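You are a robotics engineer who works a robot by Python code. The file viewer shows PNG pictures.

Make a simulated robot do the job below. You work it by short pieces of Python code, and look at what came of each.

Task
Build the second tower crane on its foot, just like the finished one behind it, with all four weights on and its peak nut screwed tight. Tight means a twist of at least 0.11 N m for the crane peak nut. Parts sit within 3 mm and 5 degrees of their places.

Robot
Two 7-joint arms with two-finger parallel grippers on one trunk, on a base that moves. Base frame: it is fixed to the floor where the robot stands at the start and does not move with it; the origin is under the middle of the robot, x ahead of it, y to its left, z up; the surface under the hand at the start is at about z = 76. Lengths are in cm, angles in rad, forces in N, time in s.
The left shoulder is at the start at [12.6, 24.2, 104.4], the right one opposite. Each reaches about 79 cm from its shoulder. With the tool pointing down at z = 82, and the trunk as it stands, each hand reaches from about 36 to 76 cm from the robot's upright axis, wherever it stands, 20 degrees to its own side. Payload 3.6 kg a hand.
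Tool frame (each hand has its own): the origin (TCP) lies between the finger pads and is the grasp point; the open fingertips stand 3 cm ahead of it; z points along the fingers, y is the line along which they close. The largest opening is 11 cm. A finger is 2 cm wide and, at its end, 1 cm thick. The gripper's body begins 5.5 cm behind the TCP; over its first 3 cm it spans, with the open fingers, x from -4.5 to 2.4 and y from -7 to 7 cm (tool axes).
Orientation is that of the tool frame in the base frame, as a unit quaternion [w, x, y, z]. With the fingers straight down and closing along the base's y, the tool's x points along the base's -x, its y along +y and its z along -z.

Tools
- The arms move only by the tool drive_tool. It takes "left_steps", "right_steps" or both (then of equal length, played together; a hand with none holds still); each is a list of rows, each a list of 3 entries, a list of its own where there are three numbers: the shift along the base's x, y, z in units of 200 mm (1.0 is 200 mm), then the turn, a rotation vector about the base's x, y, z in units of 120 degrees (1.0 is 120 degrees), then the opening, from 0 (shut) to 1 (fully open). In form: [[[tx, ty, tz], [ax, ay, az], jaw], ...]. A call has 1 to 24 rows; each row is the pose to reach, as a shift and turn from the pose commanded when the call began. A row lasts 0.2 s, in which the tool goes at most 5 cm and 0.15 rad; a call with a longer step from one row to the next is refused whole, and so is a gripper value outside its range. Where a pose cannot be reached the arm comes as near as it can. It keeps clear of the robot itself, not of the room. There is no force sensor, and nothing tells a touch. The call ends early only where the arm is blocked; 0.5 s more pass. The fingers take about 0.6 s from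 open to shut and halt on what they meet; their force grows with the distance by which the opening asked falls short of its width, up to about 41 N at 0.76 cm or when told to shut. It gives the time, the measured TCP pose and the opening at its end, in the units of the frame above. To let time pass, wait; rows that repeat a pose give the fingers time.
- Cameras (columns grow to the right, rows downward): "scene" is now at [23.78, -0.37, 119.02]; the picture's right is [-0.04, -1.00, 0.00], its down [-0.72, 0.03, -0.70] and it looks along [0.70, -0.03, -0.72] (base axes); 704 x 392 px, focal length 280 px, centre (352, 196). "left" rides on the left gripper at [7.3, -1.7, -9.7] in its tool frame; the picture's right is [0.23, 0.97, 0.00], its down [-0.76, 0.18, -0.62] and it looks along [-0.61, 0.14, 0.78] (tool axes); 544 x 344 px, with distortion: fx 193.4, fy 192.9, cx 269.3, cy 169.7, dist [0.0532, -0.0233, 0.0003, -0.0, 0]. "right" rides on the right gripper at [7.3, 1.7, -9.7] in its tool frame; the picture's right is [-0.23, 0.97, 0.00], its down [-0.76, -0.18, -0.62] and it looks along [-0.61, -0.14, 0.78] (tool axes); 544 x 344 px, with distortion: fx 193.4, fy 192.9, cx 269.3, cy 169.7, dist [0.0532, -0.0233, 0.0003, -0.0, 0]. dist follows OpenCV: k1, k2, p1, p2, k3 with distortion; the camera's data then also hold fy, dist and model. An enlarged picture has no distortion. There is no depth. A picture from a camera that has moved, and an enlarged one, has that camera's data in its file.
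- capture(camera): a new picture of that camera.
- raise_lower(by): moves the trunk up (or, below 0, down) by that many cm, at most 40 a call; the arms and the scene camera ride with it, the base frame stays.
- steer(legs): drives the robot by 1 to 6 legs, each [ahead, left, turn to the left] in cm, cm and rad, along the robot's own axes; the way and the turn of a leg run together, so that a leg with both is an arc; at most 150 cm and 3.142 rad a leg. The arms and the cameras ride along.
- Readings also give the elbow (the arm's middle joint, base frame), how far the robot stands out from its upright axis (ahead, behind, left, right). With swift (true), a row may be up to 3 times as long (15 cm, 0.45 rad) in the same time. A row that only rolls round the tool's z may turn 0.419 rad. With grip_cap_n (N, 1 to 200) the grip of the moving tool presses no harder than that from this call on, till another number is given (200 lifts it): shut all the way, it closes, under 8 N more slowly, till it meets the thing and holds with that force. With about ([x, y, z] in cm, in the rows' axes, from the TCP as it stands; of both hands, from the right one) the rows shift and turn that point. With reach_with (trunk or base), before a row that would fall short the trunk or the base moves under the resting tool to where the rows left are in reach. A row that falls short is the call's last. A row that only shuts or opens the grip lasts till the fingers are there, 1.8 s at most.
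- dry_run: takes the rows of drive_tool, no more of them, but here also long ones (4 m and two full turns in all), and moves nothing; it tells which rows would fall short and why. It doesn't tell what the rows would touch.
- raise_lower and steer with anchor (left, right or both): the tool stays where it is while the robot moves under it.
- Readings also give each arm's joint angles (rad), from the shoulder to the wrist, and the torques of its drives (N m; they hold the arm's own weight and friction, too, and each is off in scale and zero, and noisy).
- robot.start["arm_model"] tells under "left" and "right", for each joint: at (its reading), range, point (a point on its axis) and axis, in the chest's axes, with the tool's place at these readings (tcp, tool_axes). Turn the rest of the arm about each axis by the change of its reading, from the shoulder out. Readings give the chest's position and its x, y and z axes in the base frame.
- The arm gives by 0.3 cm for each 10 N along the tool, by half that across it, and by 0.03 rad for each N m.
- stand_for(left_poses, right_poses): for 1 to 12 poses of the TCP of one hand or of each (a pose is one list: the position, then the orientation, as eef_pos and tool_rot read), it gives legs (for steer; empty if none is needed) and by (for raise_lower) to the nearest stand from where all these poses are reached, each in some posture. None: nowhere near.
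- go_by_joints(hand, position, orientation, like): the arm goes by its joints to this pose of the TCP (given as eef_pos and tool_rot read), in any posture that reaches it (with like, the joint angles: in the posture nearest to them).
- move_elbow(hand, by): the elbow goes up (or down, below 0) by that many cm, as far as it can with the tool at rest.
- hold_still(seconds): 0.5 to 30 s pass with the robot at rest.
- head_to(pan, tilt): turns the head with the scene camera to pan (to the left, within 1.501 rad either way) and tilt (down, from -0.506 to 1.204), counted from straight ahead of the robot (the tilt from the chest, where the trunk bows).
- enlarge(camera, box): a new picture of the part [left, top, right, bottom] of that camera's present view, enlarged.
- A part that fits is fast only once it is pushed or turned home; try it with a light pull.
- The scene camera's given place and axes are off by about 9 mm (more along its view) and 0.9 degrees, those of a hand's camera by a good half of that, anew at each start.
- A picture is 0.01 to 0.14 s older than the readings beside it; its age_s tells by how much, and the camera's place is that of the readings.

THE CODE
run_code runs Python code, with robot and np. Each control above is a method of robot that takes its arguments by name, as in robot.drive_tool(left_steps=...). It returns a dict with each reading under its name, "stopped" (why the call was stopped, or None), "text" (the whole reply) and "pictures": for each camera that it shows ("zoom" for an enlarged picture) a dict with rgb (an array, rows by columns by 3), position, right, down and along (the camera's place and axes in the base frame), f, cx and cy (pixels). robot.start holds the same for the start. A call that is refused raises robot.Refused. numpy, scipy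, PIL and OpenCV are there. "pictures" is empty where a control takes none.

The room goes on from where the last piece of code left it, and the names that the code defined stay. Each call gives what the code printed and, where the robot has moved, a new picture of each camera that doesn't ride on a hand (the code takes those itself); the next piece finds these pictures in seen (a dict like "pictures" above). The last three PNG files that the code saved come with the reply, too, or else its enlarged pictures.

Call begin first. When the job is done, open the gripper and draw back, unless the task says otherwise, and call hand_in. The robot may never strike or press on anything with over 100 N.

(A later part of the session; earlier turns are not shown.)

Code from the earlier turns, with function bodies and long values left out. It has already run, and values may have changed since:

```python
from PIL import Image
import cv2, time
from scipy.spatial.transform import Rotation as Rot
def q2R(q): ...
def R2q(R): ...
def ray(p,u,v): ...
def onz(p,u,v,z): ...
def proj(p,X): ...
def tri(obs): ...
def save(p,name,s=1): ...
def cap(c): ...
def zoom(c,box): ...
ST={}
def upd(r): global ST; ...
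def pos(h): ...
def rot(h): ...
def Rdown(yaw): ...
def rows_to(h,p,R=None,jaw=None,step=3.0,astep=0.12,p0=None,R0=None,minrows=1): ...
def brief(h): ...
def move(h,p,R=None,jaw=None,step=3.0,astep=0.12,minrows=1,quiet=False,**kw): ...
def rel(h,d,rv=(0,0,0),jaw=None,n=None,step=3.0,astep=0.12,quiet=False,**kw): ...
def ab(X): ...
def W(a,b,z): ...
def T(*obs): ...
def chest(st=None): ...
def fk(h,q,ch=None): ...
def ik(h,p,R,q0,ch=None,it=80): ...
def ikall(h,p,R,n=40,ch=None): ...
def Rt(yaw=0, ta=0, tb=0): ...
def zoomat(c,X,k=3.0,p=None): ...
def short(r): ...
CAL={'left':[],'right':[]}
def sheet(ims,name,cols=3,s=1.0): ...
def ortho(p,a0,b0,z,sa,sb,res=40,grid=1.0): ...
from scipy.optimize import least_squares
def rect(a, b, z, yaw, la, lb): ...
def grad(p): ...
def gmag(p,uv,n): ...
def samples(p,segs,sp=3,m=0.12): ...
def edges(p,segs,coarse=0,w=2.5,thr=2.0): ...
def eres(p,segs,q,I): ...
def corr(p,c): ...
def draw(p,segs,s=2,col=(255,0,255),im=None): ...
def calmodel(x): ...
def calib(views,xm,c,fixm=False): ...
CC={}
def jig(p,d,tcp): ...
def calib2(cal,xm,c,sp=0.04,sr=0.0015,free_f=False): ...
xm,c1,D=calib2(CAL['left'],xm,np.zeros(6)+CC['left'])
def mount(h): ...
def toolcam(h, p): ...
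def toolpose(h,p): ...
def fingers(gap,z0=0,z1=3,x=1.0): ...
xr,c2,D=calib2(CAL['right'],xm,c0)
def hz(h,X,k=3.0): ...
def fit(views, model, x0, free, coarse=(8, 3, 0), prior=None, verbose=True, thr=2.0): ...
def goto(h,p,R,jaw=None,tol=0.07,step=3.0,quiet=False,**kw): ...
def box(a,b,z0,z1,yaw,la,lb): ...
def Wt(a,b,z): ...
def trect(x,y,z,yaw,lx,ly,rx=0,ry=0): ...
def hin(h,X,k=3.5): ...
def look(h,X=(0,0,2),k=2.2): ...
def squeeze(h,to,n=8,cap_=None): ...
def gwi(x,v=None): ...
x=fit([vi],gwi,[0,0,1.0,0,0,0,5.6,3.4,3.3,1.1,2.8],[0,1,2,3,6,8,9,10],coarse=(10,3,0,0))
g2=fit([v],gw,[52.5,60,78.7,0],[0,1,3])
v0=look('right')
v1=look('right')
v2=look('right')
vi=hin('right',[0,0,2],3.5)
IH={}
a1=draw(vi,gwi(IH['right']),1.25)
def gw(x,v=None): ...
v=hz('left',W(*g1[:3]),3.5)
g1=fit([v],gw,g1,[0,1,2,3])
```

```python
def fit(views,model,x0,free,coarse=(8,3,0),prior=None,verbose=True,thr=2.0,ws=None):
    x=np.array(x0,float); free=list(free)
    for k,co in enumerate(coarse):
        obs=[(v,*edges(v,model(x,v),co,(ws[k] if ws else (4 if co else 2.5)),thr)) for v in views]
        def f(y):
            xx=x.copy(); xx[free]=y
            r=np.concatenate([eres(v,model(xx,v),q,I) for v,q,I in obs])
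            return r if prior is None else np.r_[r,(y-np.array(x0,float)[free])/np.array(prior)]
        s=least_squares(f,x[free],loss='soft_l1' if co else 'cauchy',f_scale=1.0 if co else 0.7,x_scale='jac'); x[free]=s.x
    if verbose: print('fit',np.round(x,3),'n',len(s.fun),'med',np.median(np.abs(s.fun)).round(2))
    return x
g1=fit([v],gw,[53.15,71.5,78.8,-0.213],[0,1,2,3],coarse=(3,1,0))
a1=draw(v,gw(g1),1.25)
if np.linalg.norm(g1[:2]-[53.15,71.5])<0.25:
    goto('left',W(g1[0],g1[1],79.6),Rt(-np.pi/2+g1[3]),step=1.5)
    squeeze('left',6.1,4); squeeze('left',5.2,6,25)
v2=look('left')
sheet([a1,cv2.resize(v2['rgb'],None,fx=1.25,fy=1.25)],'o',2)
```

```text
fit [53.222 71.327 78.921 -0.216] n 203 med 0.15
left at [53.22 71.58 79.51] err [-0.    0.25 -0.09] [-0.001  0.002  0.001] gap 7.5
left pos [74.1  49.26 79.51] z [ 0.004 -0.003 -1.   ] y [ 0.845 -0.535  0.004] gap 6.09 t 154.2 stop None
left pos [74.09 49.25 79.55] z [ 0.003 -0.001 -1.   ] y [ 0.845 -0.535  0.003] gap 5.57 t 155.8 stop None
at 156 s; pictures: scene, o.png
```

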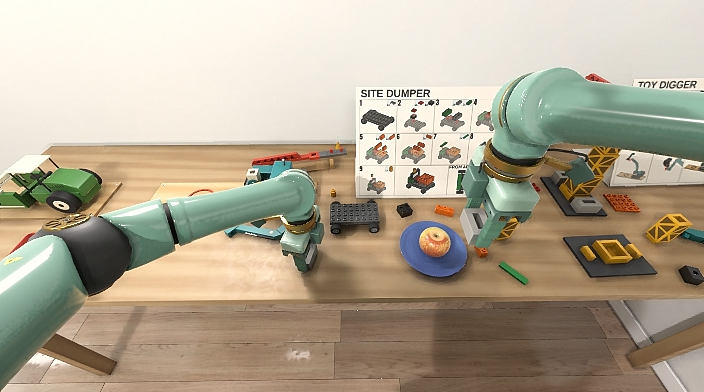

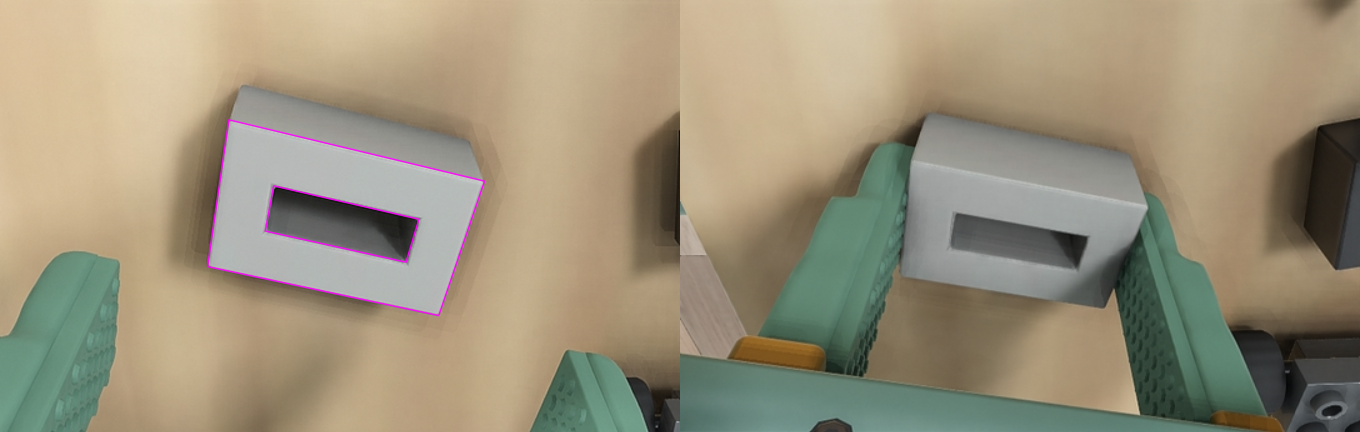

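```python
rel('left',[0,0,5],step=1.0)
goto('left',W(46,80,100),Rt(-np.pi/2))
vi=hin('left',[0,0,2],3.5)
IH['left']=fit([vi],gwi,[-0.2,0,0.8,0,0,0,3.4,5.6,1.07,3.3,2.65],[0,1,2,3,10],coarse=(14,3,0,0))
Image.fromarray(draw(vi,gwi(IH['left']),1.5)).save('o.png')
r=upd(robot.steer(legs=[[0,-61.5,0]])); print(r['text'])
```

```text
left pos [74.23 49.29 84.66] z [ 0.003 -0.001 -1.   ] y [ 0.845 -0.535  0.003] gap 5.57 t 157.2 stop None
left at [ 46.03  80.16 100.11] err [0.03 0.16 0.11] [-0.002 -0.001  0.004] gap 5.57
fit [ 0.017 -0.042  0.723 -0.005  0.     0.     3.4    5.6    1.07   3.3    2.663] n 272 med 0.36
time_s: 164.8
left_eef_pos: [49.66, 2.29, 100.09]
left_tool_rot: [0.0, 0.815, 0.579, 0.0]
left_finger_gap: 5.57
left_joint angles: [1.681, 0.806, -1.545, 1.925, 2.175, -1.923, 0.176]
left_joint torques: [13.74, -0.09, 7.87, -0.02, -0.08, -0.05, -0.04]
left_elbow: [43.26, 30.61, 118.76]
right_eef_pos: [36.23, -35.52, 100.02]
right_tool_rot: [0.002, -0.576, 0.818, 0.0]
right_finger_gap: 5.61
right_joint angles: [1.817, 0.799, -1.719, 1.923, 2.168, -1.777, 0.096]
right_joint torques: [15.23, -2.08, 7.93, -1.16, 0.05, -0.18, -0.03]
right_elbow: [13.51, -53.09, 121.44]
trunk travel left (down, up): [-31.0, 45.3]
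robot x, y, heading: [-0.33, -1.08, -0.344]
stands out: [51.6, 30.0, 50.9, 51.3]
chest position: [4.42, -3.0, 119.68]
chest axes: [[0.9324, -0.3335, -0.139], [0.3369, 0.9415, 0.0007], [0.1307, -0.0475, 0.9903]]
head pan, tilt: [0.0, 0.799]
at 165 s; pictures: scene, o.png
```

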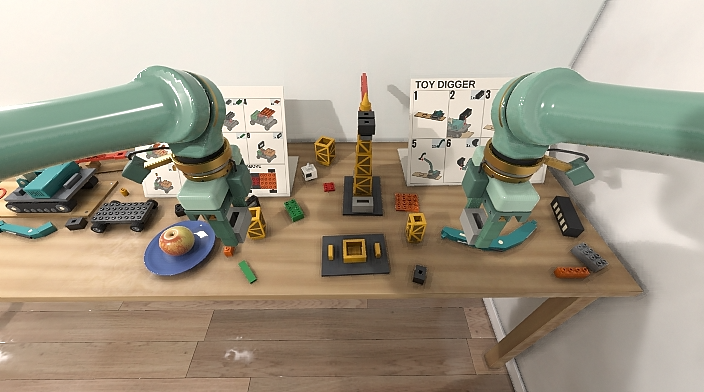

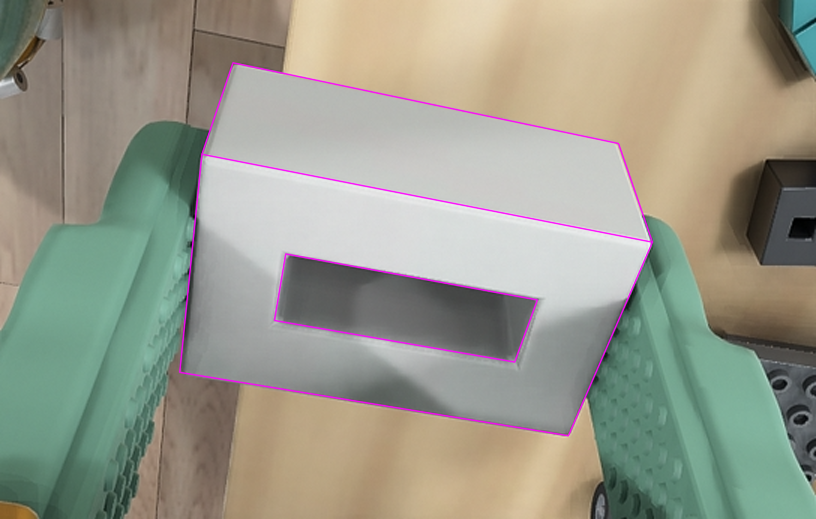

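```python
FV=[]
for (a,b,z,y) in [(53,-1,96,-np.pi/2),(53,-7,92,-np.pi/2),(52,-1,92,-0.8),(53.5,1,90,-np.pi/2)]:
    r=move('left',W(a,b,z),Rt(y),quiet=True); print(short(r))
    FV.append(hz('left',W(53.5,-0.5,77),2.6))
sheet([ortho(FV[0],53.5,-1.5,76.5,14,19,35),ortho(FV[0],53.5,-1.5,78.3,14,19,35),ortho(FV[1],53.5,-1.5,78.3,14,19,35),ortho(FV[2],53.5,-1.5,78.3,14,19,35)],'o',2)
sheet([v['rgb'] for v in FV],'a',2,1.25)
```

```text
[]
[]
[]
[]
at 172 s; pictures: scene, o.png, a.png
```

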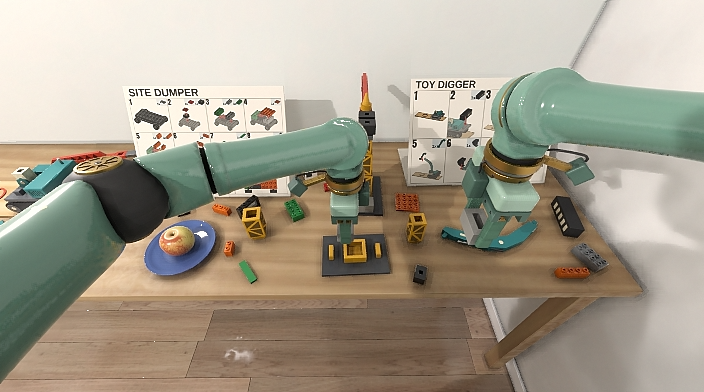

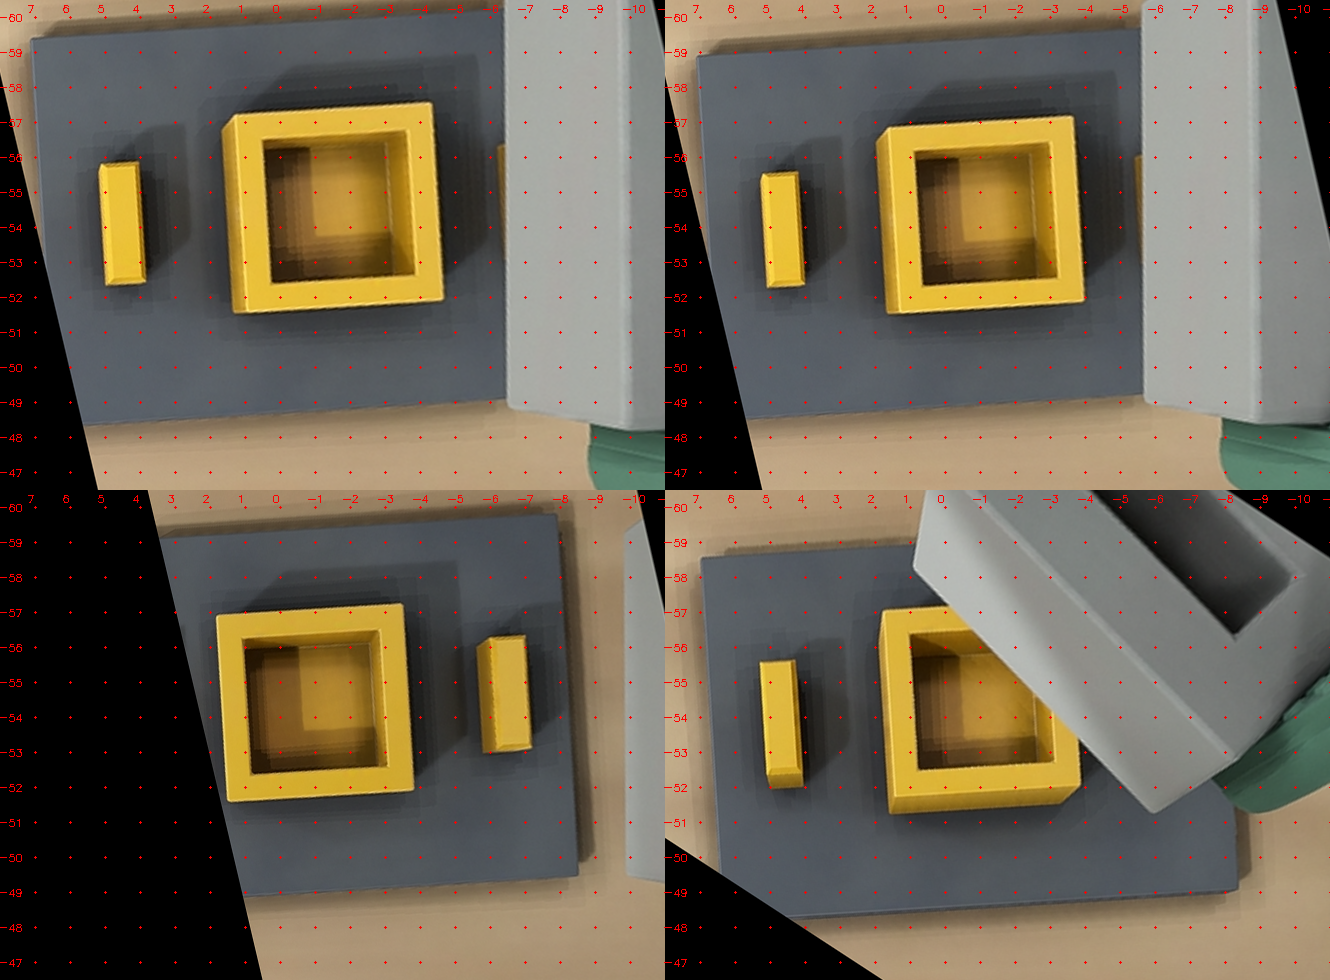

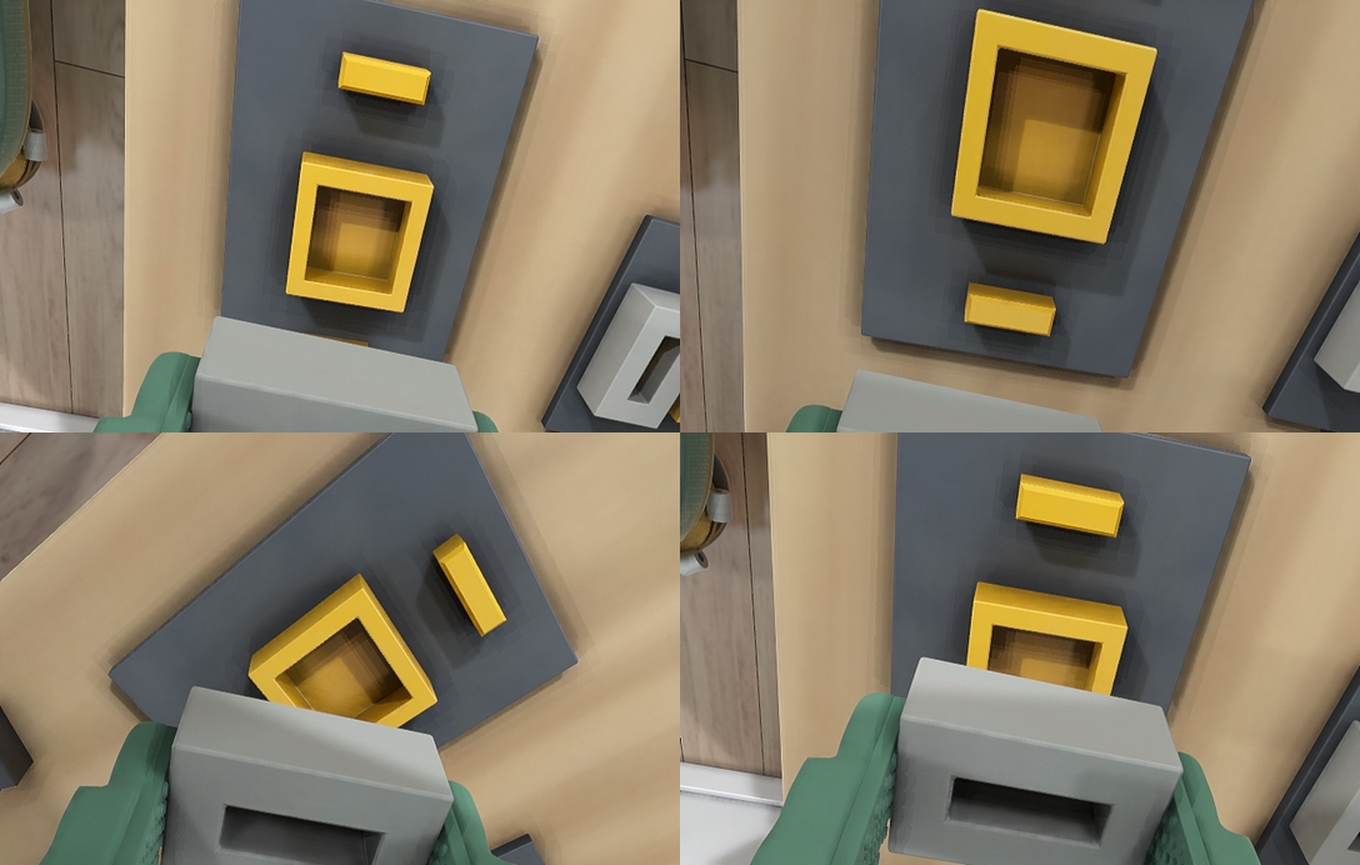

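```python
from scipy.spatial import ConvexHull
def sil(v,pts):
    pts=np.array(pts).reshape(-1,3); h=ConvexHull(proj(v,pts)).vertices
    return h
def setmask(v,solids,dil=5):
    # solids: lists of points in the tool frame
    tc=toolcam(v['hand'],v['raw']); m=np.zeros(v['rgb'].shape[:2],np.uint8)
    for s in solids:
        uv=proj(tc,np.array(s).reshape(-1,3)); cv2.fillConvexPoly(m,np.round(uv[ConvexHull(uv).vertices]).astype(np.int32),1)
    v['mask']=cv2.dilate(m,np.ones((2*dil+1,2*dil+1),np.uint8))>0
def cub(x0,x1,y0,y1,z0,z1): return np.array([[x,y,z] for x in(x0,x1) for y in(y0,y1) for z in(z0,z1)],float)
def fing(gap): return [cub(-1.1,1.1,gap/2-0.1,gap/2+1.2,0,3.1),cub(-1.1,1.1,-gap/2+0.1,-gap/2-1.2,0,3.1),cub(-1.1,1.1,gap/2-0.1,gap/2+1.7,-5.5,0.5),cub(-1.1,1.1,-gap/2+0.1,-gap/2-1.7,-5.5,0.5)]
_edges=edges
def edges(p,segs,coarse=0,w=2.5,thr=2.0):
    uv,n,I=samples(p,segs); H,Wd=p['rgb'].shape[:2]
    ok=(uv[:,0]>3)&(uv[:,0]<Wd-3)&(uv[:,1]>3)&(uv[:,1]<H-3)
    if 'mask' in p: ok&=~p['mask'][np.clip(uv[:,1].astype(int),0,H-1),np.clip(uv[:,0].astype(int),0,Wd-1)]
    uv,n,I=uv[ok],n[ok],I[ok]
    if len(uv)==0: return uv,I
    if coarse:
        g=np.arange(-coarse,coarse+0.1,1.0); S=np.stack(np.meshgrid(g,g),-1).reshape(-1,1,2)
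        sc=np.sqrt(gmag(p,uv[None]+S,n[None])).sum(1); uv=uv+S[np.argmax(sc)]
    t=np.arange(-w,w+0.01,0.25)
    G=gmag(p,uv[:,None]+t[None,:,None]*n[:,None],n[:,None])
    k=G.argmax(1); gm=G.max(1)
    wt=np.clip(G-0.7*gm[:,None],0,None)*(np.abs(t[None]-t[k][:,None])<1.6); tt=(wt*t).sum(1)/(wt.sum(1)+1e-9)
    q=uv+tt[:,None]*n
    ok=(k>0)&(k<len(t)-1)&(gm>thr)&(q[:,0]>4)&(q[:,0]<Wd-4)&(q[:,1]>4)&(q[:,1]<H-4)
    return q[ok],I[ok]
def boxsil(v,a,b,z0,z1,yaw,la,lb):
    # for each side, the top or the bottom edge, whichever bounds the outline
    t=rect(a,b,z1,yaw,la,lb); bt=rect(a,b,z0,yaw,la,lb); C=W(a,b,z1); S=[]
    for i in range(4):
        m=t[i].mean(0); S.append(bt[i] if (v['position']-m)@(m-C)>0 else t[i])
    return np.array(S)
def foot(x,v):
    a,b,yaw,z0,z1,z2,pa,pb,so,si,d,ra,rb=x[:13]; S=[rect(a,b,z0,yaw,pa,pb),rect(a,b,z1,yaw,so,so),rect(a,b,z1,yaw,si,si)]
    for s in(1,-1): S.append(boxsil(v,a-s*d*np.sin(yaw),b+s*d*np.cos(yaw),z0,z2,yaw,ra,rb))
    return np.concatenate(S)
for v in FV: setmask(v,fing(5.6)+[cub(-1.75,1.75,-2.85,2.85,0.7,3.45)])
F=np.array([54.4,-1.0,0.058,76.55,78.4,77.9,11,15.3,5.3,3.85,5.55,3.2,1.0])
F=fit(FV,foot,F,range(13),coarse=(4,2,0,0))
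for v in FV: fit([v],foot,F,[0,1,2],coarse=(3,0))
sheet([draw(v,foot(F,v),1.25) for v in FV],'o',2)
```

```text
fit [54.32  -0.963  0.063 76.959 78.968 78.49  10.996 15.572  5.226  3.778  5.601  3.179  0.981] n 1165 med 0.39
fit [54.293 -0.985  0.063 76.959 78.968 78.49  10.996 15.572  5.226  3.778  5.601  3.179  0.981] n 348 med 0.18
fit [54.342 -0.959  0.061 76.959 78.968 78.49  10.996 15.572  5.226  3.778  5.601  3.179  0.981] n 374 med 0.22
fit [54.301 -0.935  0.062 76.959 78.968 78.49  10.996 15.572  5.226  3.778  5.601  3.179  0.981] n 225 med 0.19
fit [54.371 -0.961  0.061 76.959 78.968 78.49  10.996 15.572  5.226  3.778  5.601  3.179  0.981] n 208 med 0.14
at 172 s; pictures: o.png
```

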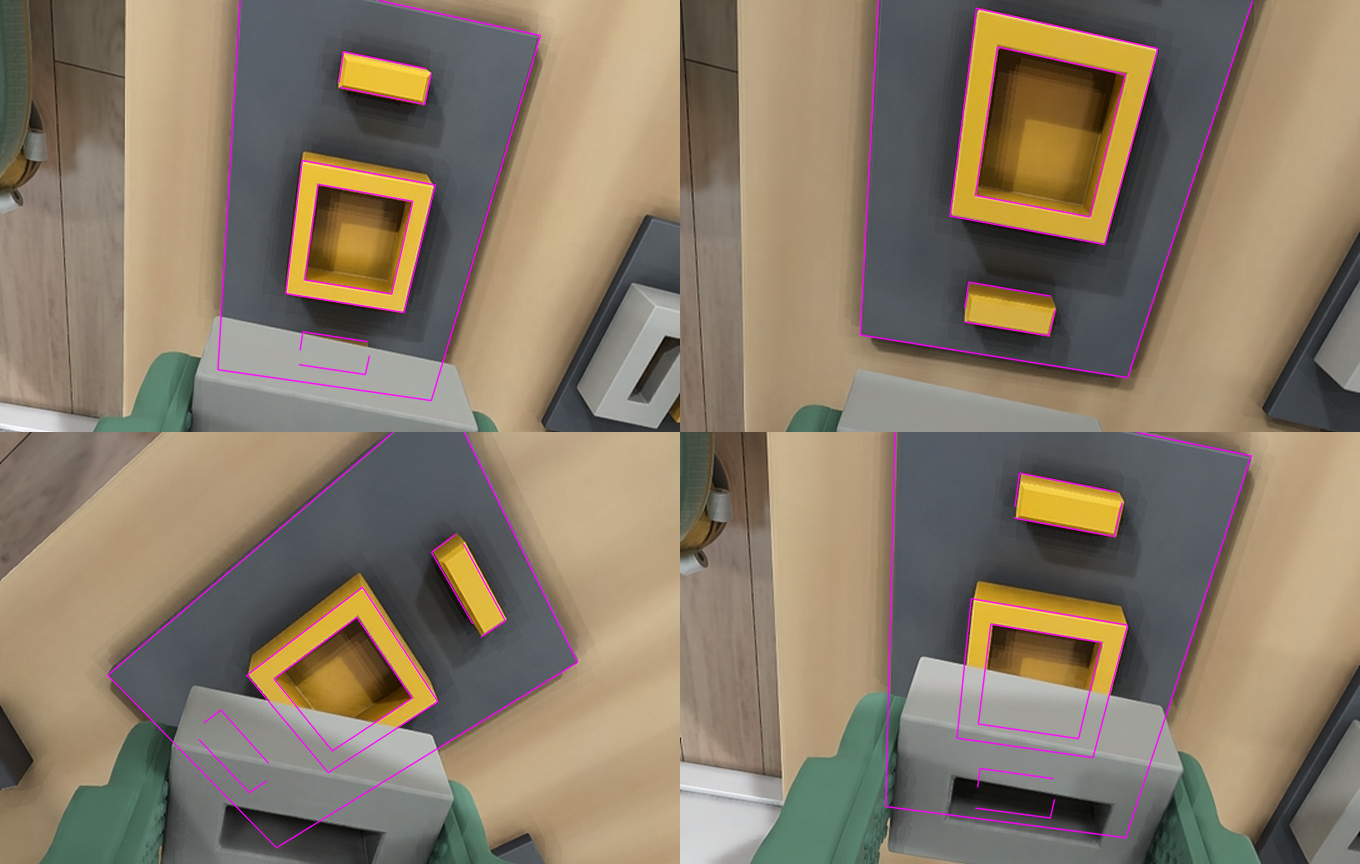

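```python
def footpt(F,db,z,da=0): return W(F[0]-db*np.sin(F[2])+da*np.cos(F[2]),F[1]+db*np.cos(F[2])+da*np.sin(F[2]),z)
def Rz(t): return Rot.from_euler('z',t).as_matrix()
def tool_for(pw,Rw,pt,Rtp):
    # tool pose that puts the held frame (pt,Rtp in tool) at (pw,Rw)
    R=Rw@Rtp.T; return pw-R@pt,R
def servo(h,measure,n=6,tol=0.035,rtol=0.004,ztol=0.12,gain=0.9):
    for i in range(n):
        v,pw,Rw,pt,Rtp=measure()
        p0,R0=toolpose(h,v['raw']); p1,R1=tool_for(pw,Rw,pt,Rtp)
        e=pw-(p0+R0@pt); rv=Rot.from_matrix(R1@R0.T).as_rotvec()
        print(' err',ab(e),'rot',np.round(rv,4))
        if (np.linalg.norm(e[:2])<tol and abs(e[2])<ztol and np.linalg.norm(rv)<rtol) or i==n-1: break
        rel(h,(p1-p0)*gain,rv*gain,n=2,quiet=True)
    return v,e,rv
def wmeas(h,side,zb):
    def m():
        x=IH[h]; v=hz(h,footpt(F,side*7.0,77),2.4)
        setmask(v,fing(5.6)+[cub(x[0]-1.75,x[0]+1.75,x[1]-2.85,x[1]+2.85,x[2],x[2]+x[10]+0.05)])
        f=fit([v],foot,F,[0,1,2,3],coarse=(4,1,0),verbose=False); v['f_']=f
        print('  foot',np.round(f[:4],3),end='')
        return v,footpt(f,side*5.6,zb+f[3]-F[3]),Rt(f[2]-side*np.pi/2),np.array([x[0],x[1],x[2]+x[10]]),Rz(x[3])
    return m
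x=IH['left']
p1,R1=tool_for(footpt(F,5.6,79.1),Rt(F[2]-np.pi/2),np.array([x[0],x[1],x[2]+x[10]]),Rz(x[3]))
move('left',p1+[0,0,3],R1); move('left',p1,R1,step=1)
v,e,rv=servo('left',wmeas('left',1,79.1))
Image.fromarray(draw(v,foot(v['f_'],v),2)).save('o.png')
```

```text
left pos [ 52.49 -13.91  85.51] z [-0.    -0.003 -1.   ] y [ 0.958 -0.285  0.   ] gap 5.57 t 173.1 stop None
left pos [ 52.39 -14.05  82.51] z [ 0.  0. -1.] y [ 0.958 -0.287  0.   ] gap 5.57 t 174.2 stop None
  foot [54.49  -1.028  0.062 76.908] err [ 0.06  0.1  -0.03] rot [ 0.0031 -0.0013  0.0013]
  foot [54.375 -0.951  0.061 76.979] err [-0.04 -0.02 -0.05] rot [-0.0069  0.0026  0.0003]
  foot [54.361 -1.008  0.062 76.921] err [0.01 0.03 0.03] rot [ 0.0012 -0.002   0.0008]
at 176 s; pictures: scene, o.png
```

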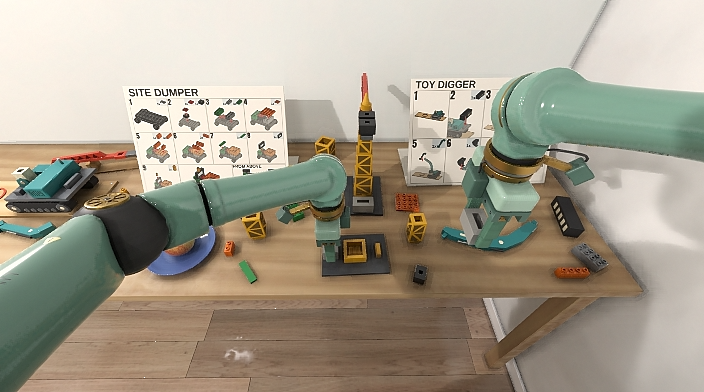

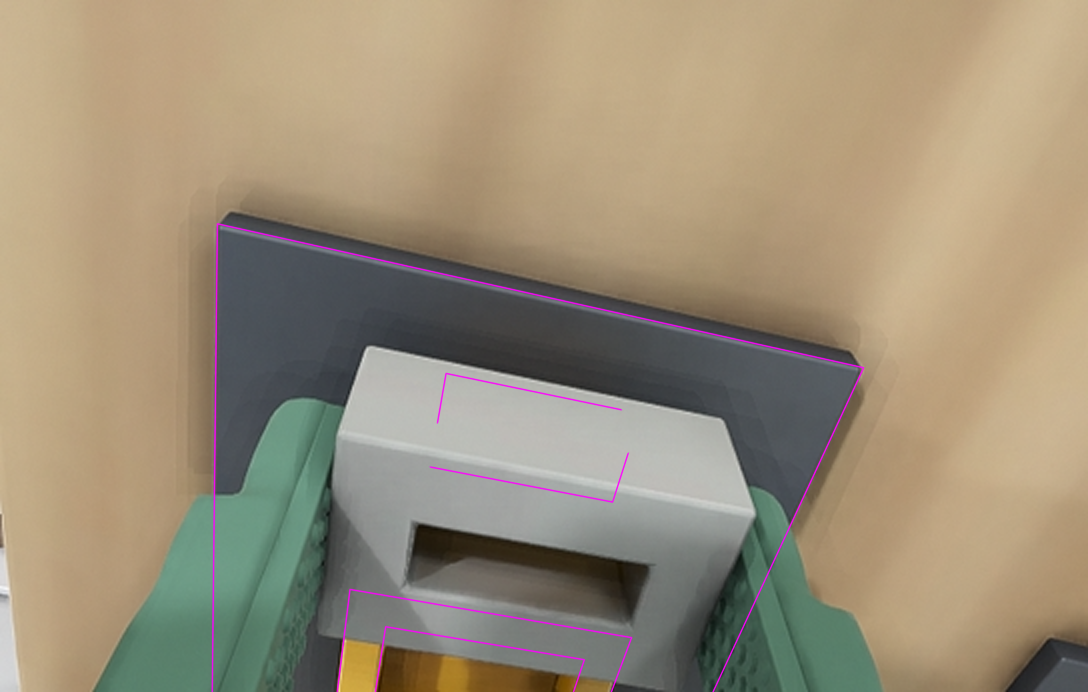

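```python
def wrench(h,dt):
    p_,R_,pts,axs=fk(h,ST[h+'_joint angles'])
    Jv=np.cross(axs,(p_-pts)/100)  # 7x3
    wts=np.array([1/.25,1/.25,1/.2,1/.2,1/.06,1/.06,1/.04])
    A=np.hstack([Jv,axs])*wts[:,None]; A=np.vstack([A,np.hstack([np.zeros((3,3)),np.eye(3)/0.25])])
    w=np.linalg.lstsq(A,np.r_[dt*wts,0,0,0],rcond=None)[0]
    return w  # what the hand exerts
def descend(h,total,step=0.3,lagmax=0.35,fmax=14,d=np.array([0,0,-1.]),verbose=True):
    p0=pos(h); t0=None; done=0; 
    while done<total-1e-6:
        s=min(step,total-done); rel(h,d*s,n=2,quiet=True); done+=s
        t=np.array(ST[h+'_joint torques']); 
        if t0 is None: t0=t
        w=wrench(h,t-t0); dp=pos(h)-p0; lag=done-dp@d
        if verbose: print('cmd %.2f lag %.2f'%(done,lag),'pos',ab(pos(h)),'side',ab(dp)[:2],'F',np.round(ab(w[:3]),0),'gap',ST[h+'_finger_gap'])
        if lag>lagmax or w[:3]@d>fmax or ST['stopped']: break
    return done,lag
descend('left',2.5,0.3)
def check(h,m):
    v,pw,Rw,pt,Rtp=m(); p0,R0=toolpose(h,v['raw']); e=pw-(p0+R0@pt); print(' err',ab(e)); return v
v=check('left',wmeas('left',1,F[3]))
vi=hin('left',[0,0,2],3.5); fit([vi],gwi,IH['left'],[0,1,2,3],coarse=(8,3,0))
Image.fromarray(draw(v,foot(v['f_'],v),2)).save('o.png')
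```

```text
cmd 0.30 lag 0.03 pos [54.06  4.67 82.17] side [-0.03  0.06] F [0. 0. 0.] gap 5.57
cmd 0.60 lag 0.03 pos [54.04  4.6  81.87] side [-0.05 -0.01] F [-2.  0.  2.] gap 5.57
cmd 0.90 lag 0.00 pos [54.01  4.61 81.54] side [-0.08  0.  ] F [-3.  2.  1.] gap 5.57
cmd 1.20 lag 0.02 pos [53.95  4.65 81.26] side [-0.14  0.04] F [-1. -0.  1.] gap 5.57
cmd 1.50 lag 0.05 pos [54.    4.72 80.99] side [-0.09  0.11] F [-4.  2.  1.] gap 5.57
cmd 1.80 lag -0.01 pos [54.01  4.66 80.63] side [-0.08  0.05] F [-2.  0.  2.] gap 5.57
cmd 2.10 lag 0.07 pos [53.95  4.54 80.41] side [-0.14 -0.06] F [-0. -1. -4.] gap 5.57
cmd 2.40 lag 0.37 pos [53.95  4.54 80.41] side [-0.14 -0.06] F [-2. -2. -8.] gap 5.57
  foot [54.434 -1.009  0.063 77.   ] err [ 0.02 -0.02 -0.07]
fit [ 0.004 -0.049  0.74  -0.004  0.     0.     3.4    5.6    1.07   3.3    2.663] n 275 med 0.42
at 181 s; pictures: scene, o.png
```

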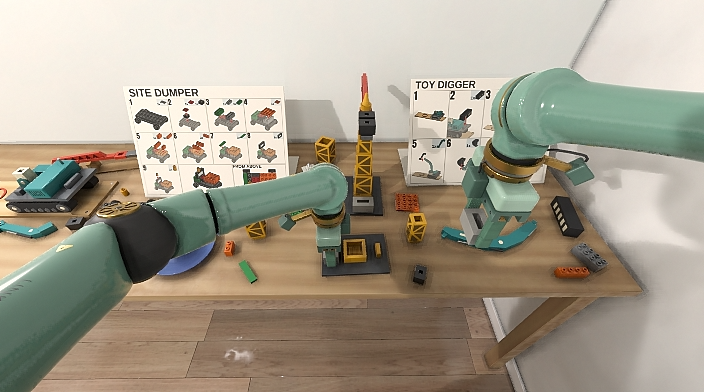

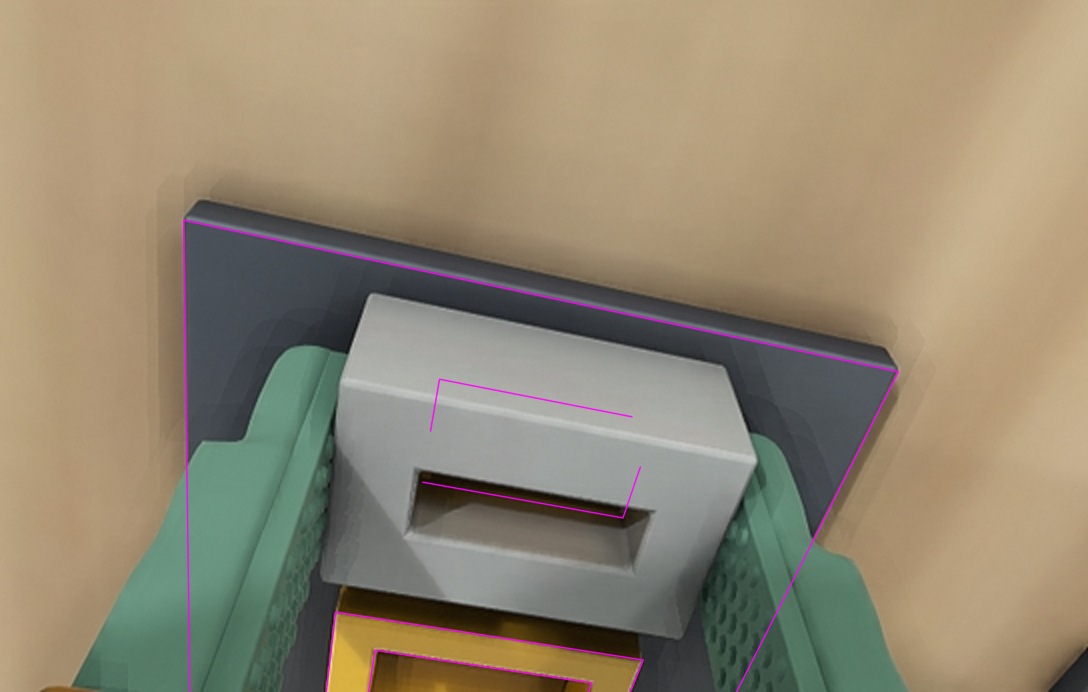

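```python
descend('left',0.25,0.25)
rel('left',[0,0,0.5],n=2)
squeeze('left',7.2,4)
rel('left',[0,0,8],step=2)
v=hz('left',footpt(F,5.6,78),2.6); f=fit([v],foot,F,[0,1,2,3],coarse=(3,1,0)); g=fit([v],gw,list(ab(footpt(F,5.6,79.6)))+[F[2]],[0,1,2,3],coarse=(3,1,0)); print('want',ab(footpt(f,5.6,f[3]+2.66)))
a1=draw(v,gw(g),1.25)
move('left',W(46,22,100),Rt(-0.6))
x=IH['right']
p1,R1=tool_for(footpt(F,-5.6,79.0),Rt(F[2]+np.pi/2),np.array([x[0],x[1],x[2]+x[10]]),Rz(x[3]))
move('right',p1+[0,0,12],R1); move('right',p1+[0,0,3],R1); move('right',p1,R1,step=1)
vi=hin('right',[0,0,2],3.5); IH['right']=fit([vi],gwi,IH['right'],[0,1,2,3],coarse=(8,3,0))
v,e,rv=servo('right',wmeas('right',-1,79.1))
sheet([a1,draw(v,foot(v['f_'],v),1.25),draw(vi,gwi(IH['right']),1.25)],'o',2)
```

```text
cmd 0.25 lag 0.25 pos [53.95  4.54 80.41] side [0. 0.] F [0. 0. 0.] gap 5.57
left pos [ 52.36 -13.99  80.42] z [ 0.  0. -1.] y [ 0.958 -0.287  0.   ] gap 5.57 t 182.5 stop None
left pos [ 52.41 -13.95  80.18] z [-0.001  0.002 -1.   ] y [ 0.958 -0.287 -0.002] gap 7.16 t 183.6 stop None
left pos [ 52.32 -13.95  88.31] z [ 0.001 -0.002 -1.   ] y [ 0.958 -0.287  0.002] gap 7.16 t 184.8 stop None
fit [54.412 -0.953  0.062 76.9   78.968 78.49  10.996 15.572  5.226  3.778  5.601  3.179  0.981] n 305 med 0.25
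fit [54.085  4.603 79.699  0.062] n 189 med 0.08
want [54.07  4.64 79.56]
left pos [ 50.79   5.27 100.11] z [ 0.002 -0.005 -1.   ] y [ 0.808  0.589 -0.002] gap 7.16 t 186.8 stop None
right pos [ 49.01 -24.55  94.67] z [-0.003 -0.002 -1.   ] y [-0.96   0.28   0.002] gap 5.61 t 188.4 stop None
right pos [ 49.03 -24.87  85.8 ] z [-0.002 -0.001 -1.   ] y [-0.96   0.28   0.001] gap 5.61 t 189.8 stop None
right pos [ 49.15 -24.97  82.76] z [ 0.009  0.004 -1.   ] y [-0.96   0.282 -0.008] gap 5.61 t 191.0 stop None
fit [-0.221 -0.14   1.181 -0.003  0.     0.     3.4    5.6    1.07   3.3    2.688] n 274 med 0.47
  foot [54.469 -1.008  0.064 76.751] err [0.08 0.08 0.09] rot [-0.0042  0.0084  0.0031]
  foot [54.405 -0.853  0.061 76.792] err [ 0.02  0.08 -0.02] rot [-0.0013 -0.0051  0.0004]
  foot [54.505 -1.07   0.06  76.736] err [-0.06 -0.03 -0.03] rot [ 0.0024 -0.0033 -0.0002]
  foot [54.539 -0.997  0.063 76.806] err [0.02 0.04 0.05] rot [0.0024 0.0057 0.0035]
  foot [54.528 -0.986  0.065 76.905] err [ 0.07 -0.1   0.11] rot [-0.0004 -0.0049  0.0035]
  foot [54.563 -0.975  0.064 76.877] err [-0.04  0.07 -0.04] rot [-0.0036 -0.0003 -0.0027]
at 194 s; pictures: scene, o.png
```

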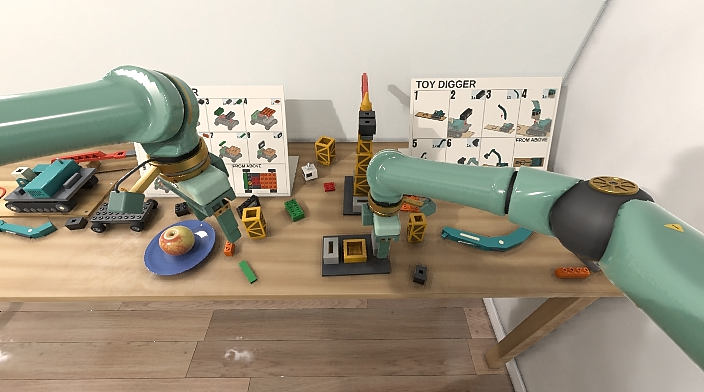

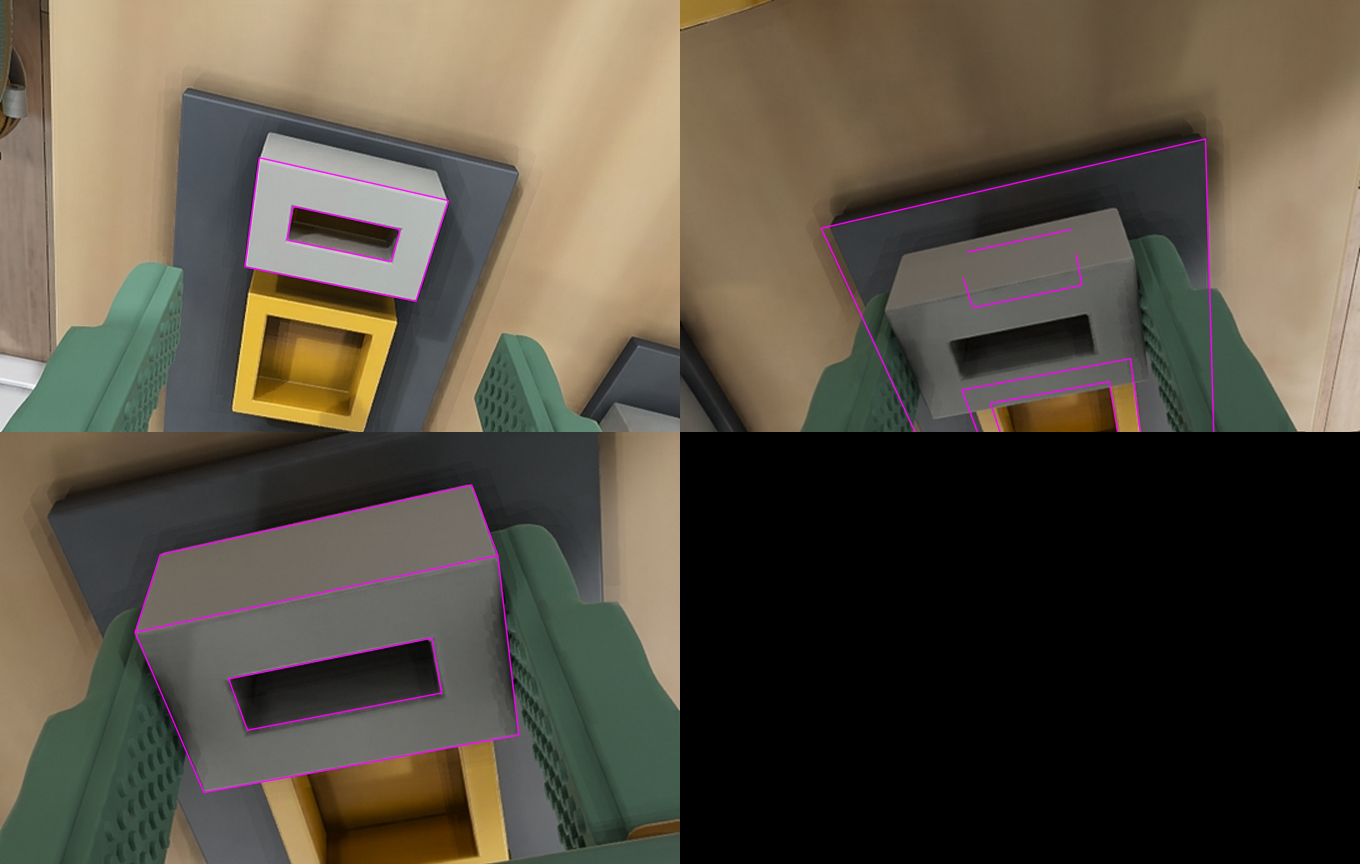

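```python
_=calib2(CAL['right'],xr,CC['right'],free_f=True,sp=0.05)
def calib3(xm,C0,sp=0.05,sr=0.0012,sf=0.01):
    cal=[(k,v) for k,h in enumerate(['left','right']) for v in CAL[h]]; n=len(cal)
    def cam(i,y):
        k,v=cal[i]; c=y[k*7:k*7+7]; d=y[35:].reshape(n,6)[i].copy(); d[:3]+=y[32:35]*(k-0.5)
        o=corr(jig(v['z'],d,v['pos']),c[:6]); o['f']=o['f']*(1+c[6]); return o
    y=np.r_[C0[0],0,C0[1],0,xm,0,0,0,np.zeros(n*6)]
    for co in [6,0]:
        M=calmodel(y[14:32]); obs=[(i,j,*edges(cam(i,y),M[j],co,3 if co else 2)) for i in range(n) for j in range(3)]
        obs=[o for o in obs if len(o[2])>12]
        def f(y):
            M=calmodel(y[14:32]); cs=[cam(i,y) for i in range(n)]
            r=np.concatenate([eres(cs[i],M[j],q,I) for i,j,q,I in obs]); r=np.sign(r)*np.sqrt(2*(np.sqrt(1+(r/0.4)**2)-1))*0.4
            pr=np.array([.4,.4,.7,.007,.007,.007,sf])
            return np.r_[r/0.8,(y[35:].reshape(n,6)/([sp]*3+[sr]*3)).ravel(),y[:7]/pr,y[7:14]/pr,y[32:35]/0.12]
        s=least_squares(f,y,x_scale='jac',method='lm'); y=s.x
    sd=np.sqrt(np.diag(np.linalg.inv(s.jac.T@s.jac)))
    print(np.round(y[:14].reshape(2,7),4)); print(np.round(sd[:14].reshape(2,7),4)); print(np.round(y[14:35],3)); print(np.round(y[35:].reshape(n,6).std(0),4),s.cost)
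    return y
y3=calib3(xm,[CC['left'],CC['right']])
y4=calib3(xm,[CC['left'],CC['right']],sf=1e-4)
```

```text
c [-0.2915  0.2276 -0.5573  0.0041  0.0081  0.0022] sd [0.0443 0.0791 0.1395 0.0013 0.002  0.002  0.0019] f -0.0028 px 0.161
[53.23  71.445 -0.214 52.57  60.409 -0.658 78.64   5.53   3.354  3.26   1.067 62.724 71.929 78.06   0.211  2.327  3.267  0.88 ]
D rms [0.0376 0.041  0.0773 0.0008 0.0007 0.0006]
[[ 0.1618 -0.2232 -0.3409 -0.0052  0.0078  0.0062 -0.0039]
 [-0.2854  0.322  -0.7042  0.0046  0.008   0.0016 -0.0033]]
[[0.0437 0.0682 0.1145 0.001  0.0015 0.0014 0.0016]
 [0.0387 0.0664 0.1134 0.001  0.0015 0.0014 0.0015]]
[53.186 71.476 -0.214 52.526 60.389 -0.658 78.761  5.557  3.367  3.279  1.08  62.722 71.979 78.162  0.216  2.312  3.261  0.909 -0.049  0.02   0.136]
[0.0455 0.0386 0.0637 0.0007 0.0006 0.0007] 682.7894348193597
[[ 0.1536 -0.2078 -0.3677 -0.0038  0.0082  0.0062 -0.    ]
 [-0.2875  0.3253 -0.7245  0.0055  0.0081  0.0018 -0.    ]]
[[0.0436 0.068  0.1124 0.0009 0.0015 0.0014 0.0001]
 [0.0384 0.0663 0.1125 0.0009 0.0015 0.0014 0.0001]]
[53.191 71.465 -0.214 52.533 60.396 -0.658 78.76   5.551  3.362  3.276  1.079 62.711 71.96  78.164  0.216  2.305  3.251  0.907 -0.047  0.019  0.138]
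[0.0455 0.0388 0.0627 0.0007 0.0006 0.0007] 681.0795782115234
at 194 s; pictures: none, as the robot has not moved
```

```python
CC['left']=y4[0:6]; CC['right']=y4[7:13]
def recor(v):
    o=corr(v['raw'],CC[v['hand']]); o.update({k:v[k] for k in('raw','hand','mask') if k in v}); return o
FV=[recor(v) for v in FV]
F=fit(FV,foot,F,range(13),coarse=(3,0,0))
IH['right'][6:10]=[3.37,5.56,1.08,3.28]
vi=hin('right',[0,0,2],3.5); IH['right']=fit([vi],gwi,IH['right'],[0,1,2,3,10],coarse=(8,3,0))
h='right'; x=IH[h]
v=hz(h,footpt(F,-5.0,77),2.4)
setmask(v,fing(5.6)+[cub(x[0]-1.75,x[0]+1.75,x[1]-2.85,x[1]+2.85,x[2],x[2]+x[10]+0.05)])
f=fit([v],foot,F,[0,1,2,3],coarse=(0,0,0),ws=(10,4,2),thr=3)
p0,R0=toolpose(h,v['raw']); print(ab(p0+R0@[x[0],x[1],x[2]+x[10]]),ab(footpt(f,-5.6,f[3])))
sc=cap('scene'); zs=zoomat('scene',footpt(F,0,78),6,sc)
sheet([draw(v,foot(f,v),1.5),cv2.resize(zs['rgb'],None,fx=1.3,fy=1.3)],'o',1)
```

```text
fit [54.323 -0.981  0.062 76.842 78.842 78.362 10.983 15.566  5.224  3.778  5.601  3.177  0.98 ] n 1167 med 0.4
fit [-0.153 -0.12   0.956 -0.001  0.     0.     3.37   5.56   1.08   3.28   2.761] n 276 med 0.32
fit [54.476 -0.986  0.07  76.878 78.842 78.362 10.983 15.566  5.224  3.778  5.601  3.177  0.98 ] n 130 med 0.41
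[54.95 -6.71 79.21] [54.87 -6.57 76.88]
at 194 s; pictures: o.png
```

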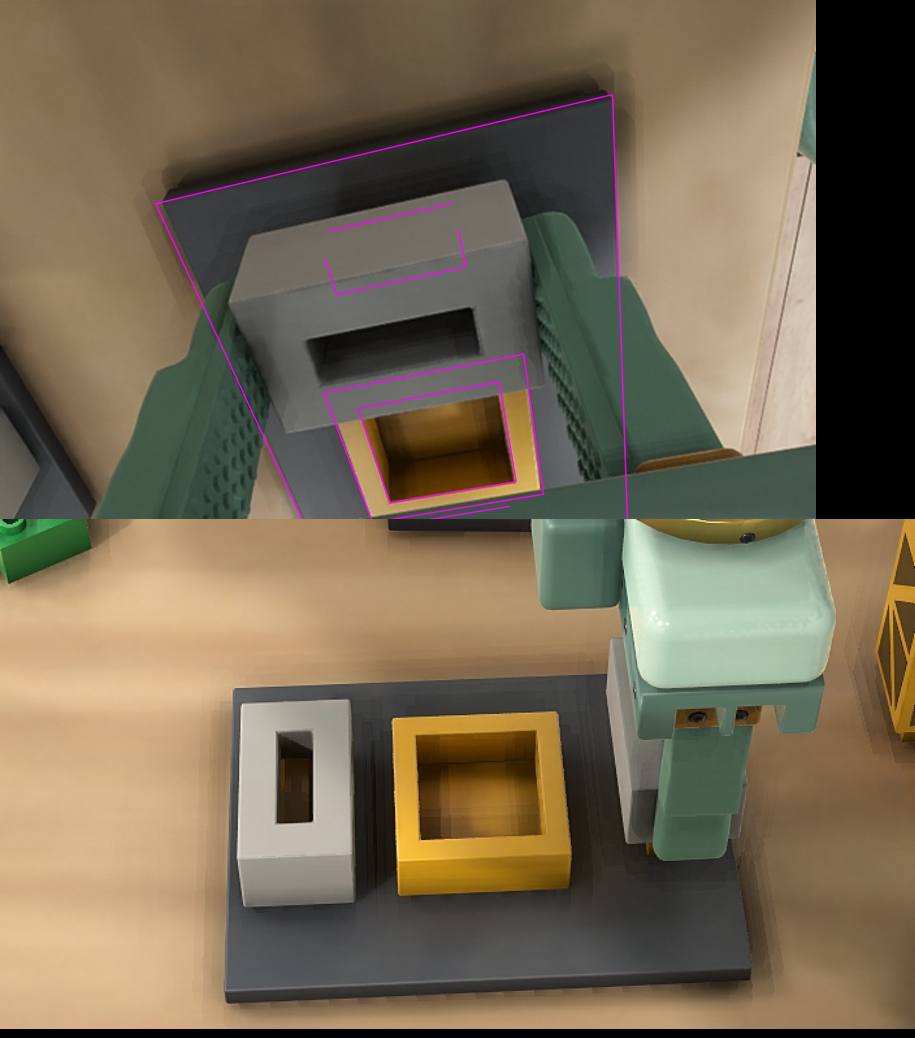

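```python
def gam(im,g=0.6): return (255*(im/255.)**g).astype(np.uint8)
v2=dict(v); v2['rgb']=gam(v['rgb'])
im=draw(v2,foot(f,v),2.5); Image.fromarray(im[100:865,150:1150]).save('o.png')
def footS(x,v):
    a,b,yaw,z0,z1,z2,pa,pb,so,si,d,ra,rb=x[:13]; dz=z0-F[3]
    return np.concatenate([rect(a,b,z0,yaw,pa,pb),rect(a,b,F[4]+dz,yaw,so,so),rect(a,b,F[4]+dz,yaw,si,si),gw(list(ab(footpt(x,5.6,z0+2.8)))+[yaw])])
def fitcam(v,segs,c0=np.zeros(6),coarse=(25,4,0),sp=1.0,sr=0.015):
    c=np.array(c0,float)
    for co in coarse:
        q,I=edges(corr(v,c),segs,co,6 if co>5 else 4 if co else 2)
        s=least_squares(lambda y:np.r_[eres(corr(v,y),segs,q,I),(y-c0)/([sp]*3+[sr]*3)],c,loss='soft_l1' if co else 'cauchy',f_scale=0.7,x_scale='jac'); c=s.x
    print('cam',np.round(c,4),len(q),np.median(np.abs(s.fun)).round(2)); return c
grad(zs); cs=fitcam(zs,footS(F,zs)); zc=corr(zs,cs)
wb=ab(p0+R0@[x[0],x[1],x[2]+x[10]]); wb=[wb[0]-f[0]+F[0],wb[1]-f[1]+F[1],wb[2]]
im=draw(zc,np.concatenate([footS(F,zs)]),2); im=draw(zc,box(wb[0],wb[1],wb[2],wb[2]+2.8,F[2],5.6,3.4),2,(0,255,255),im)
im=draw(zc,box(*ab(footpt(F,-5.6,0))[:2],F[3],F[5],F[2],3.2,1.0),2,(255,0,0),im)
Image.fromarray(im[100:784,300:1300]).save('a.png')
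```

```text
cam [-0.2945 -0.2194 -0.179   0.009  -0.0077 -0.0083] 485 0.21
at 194 s; pictures: o.png, a.png
```

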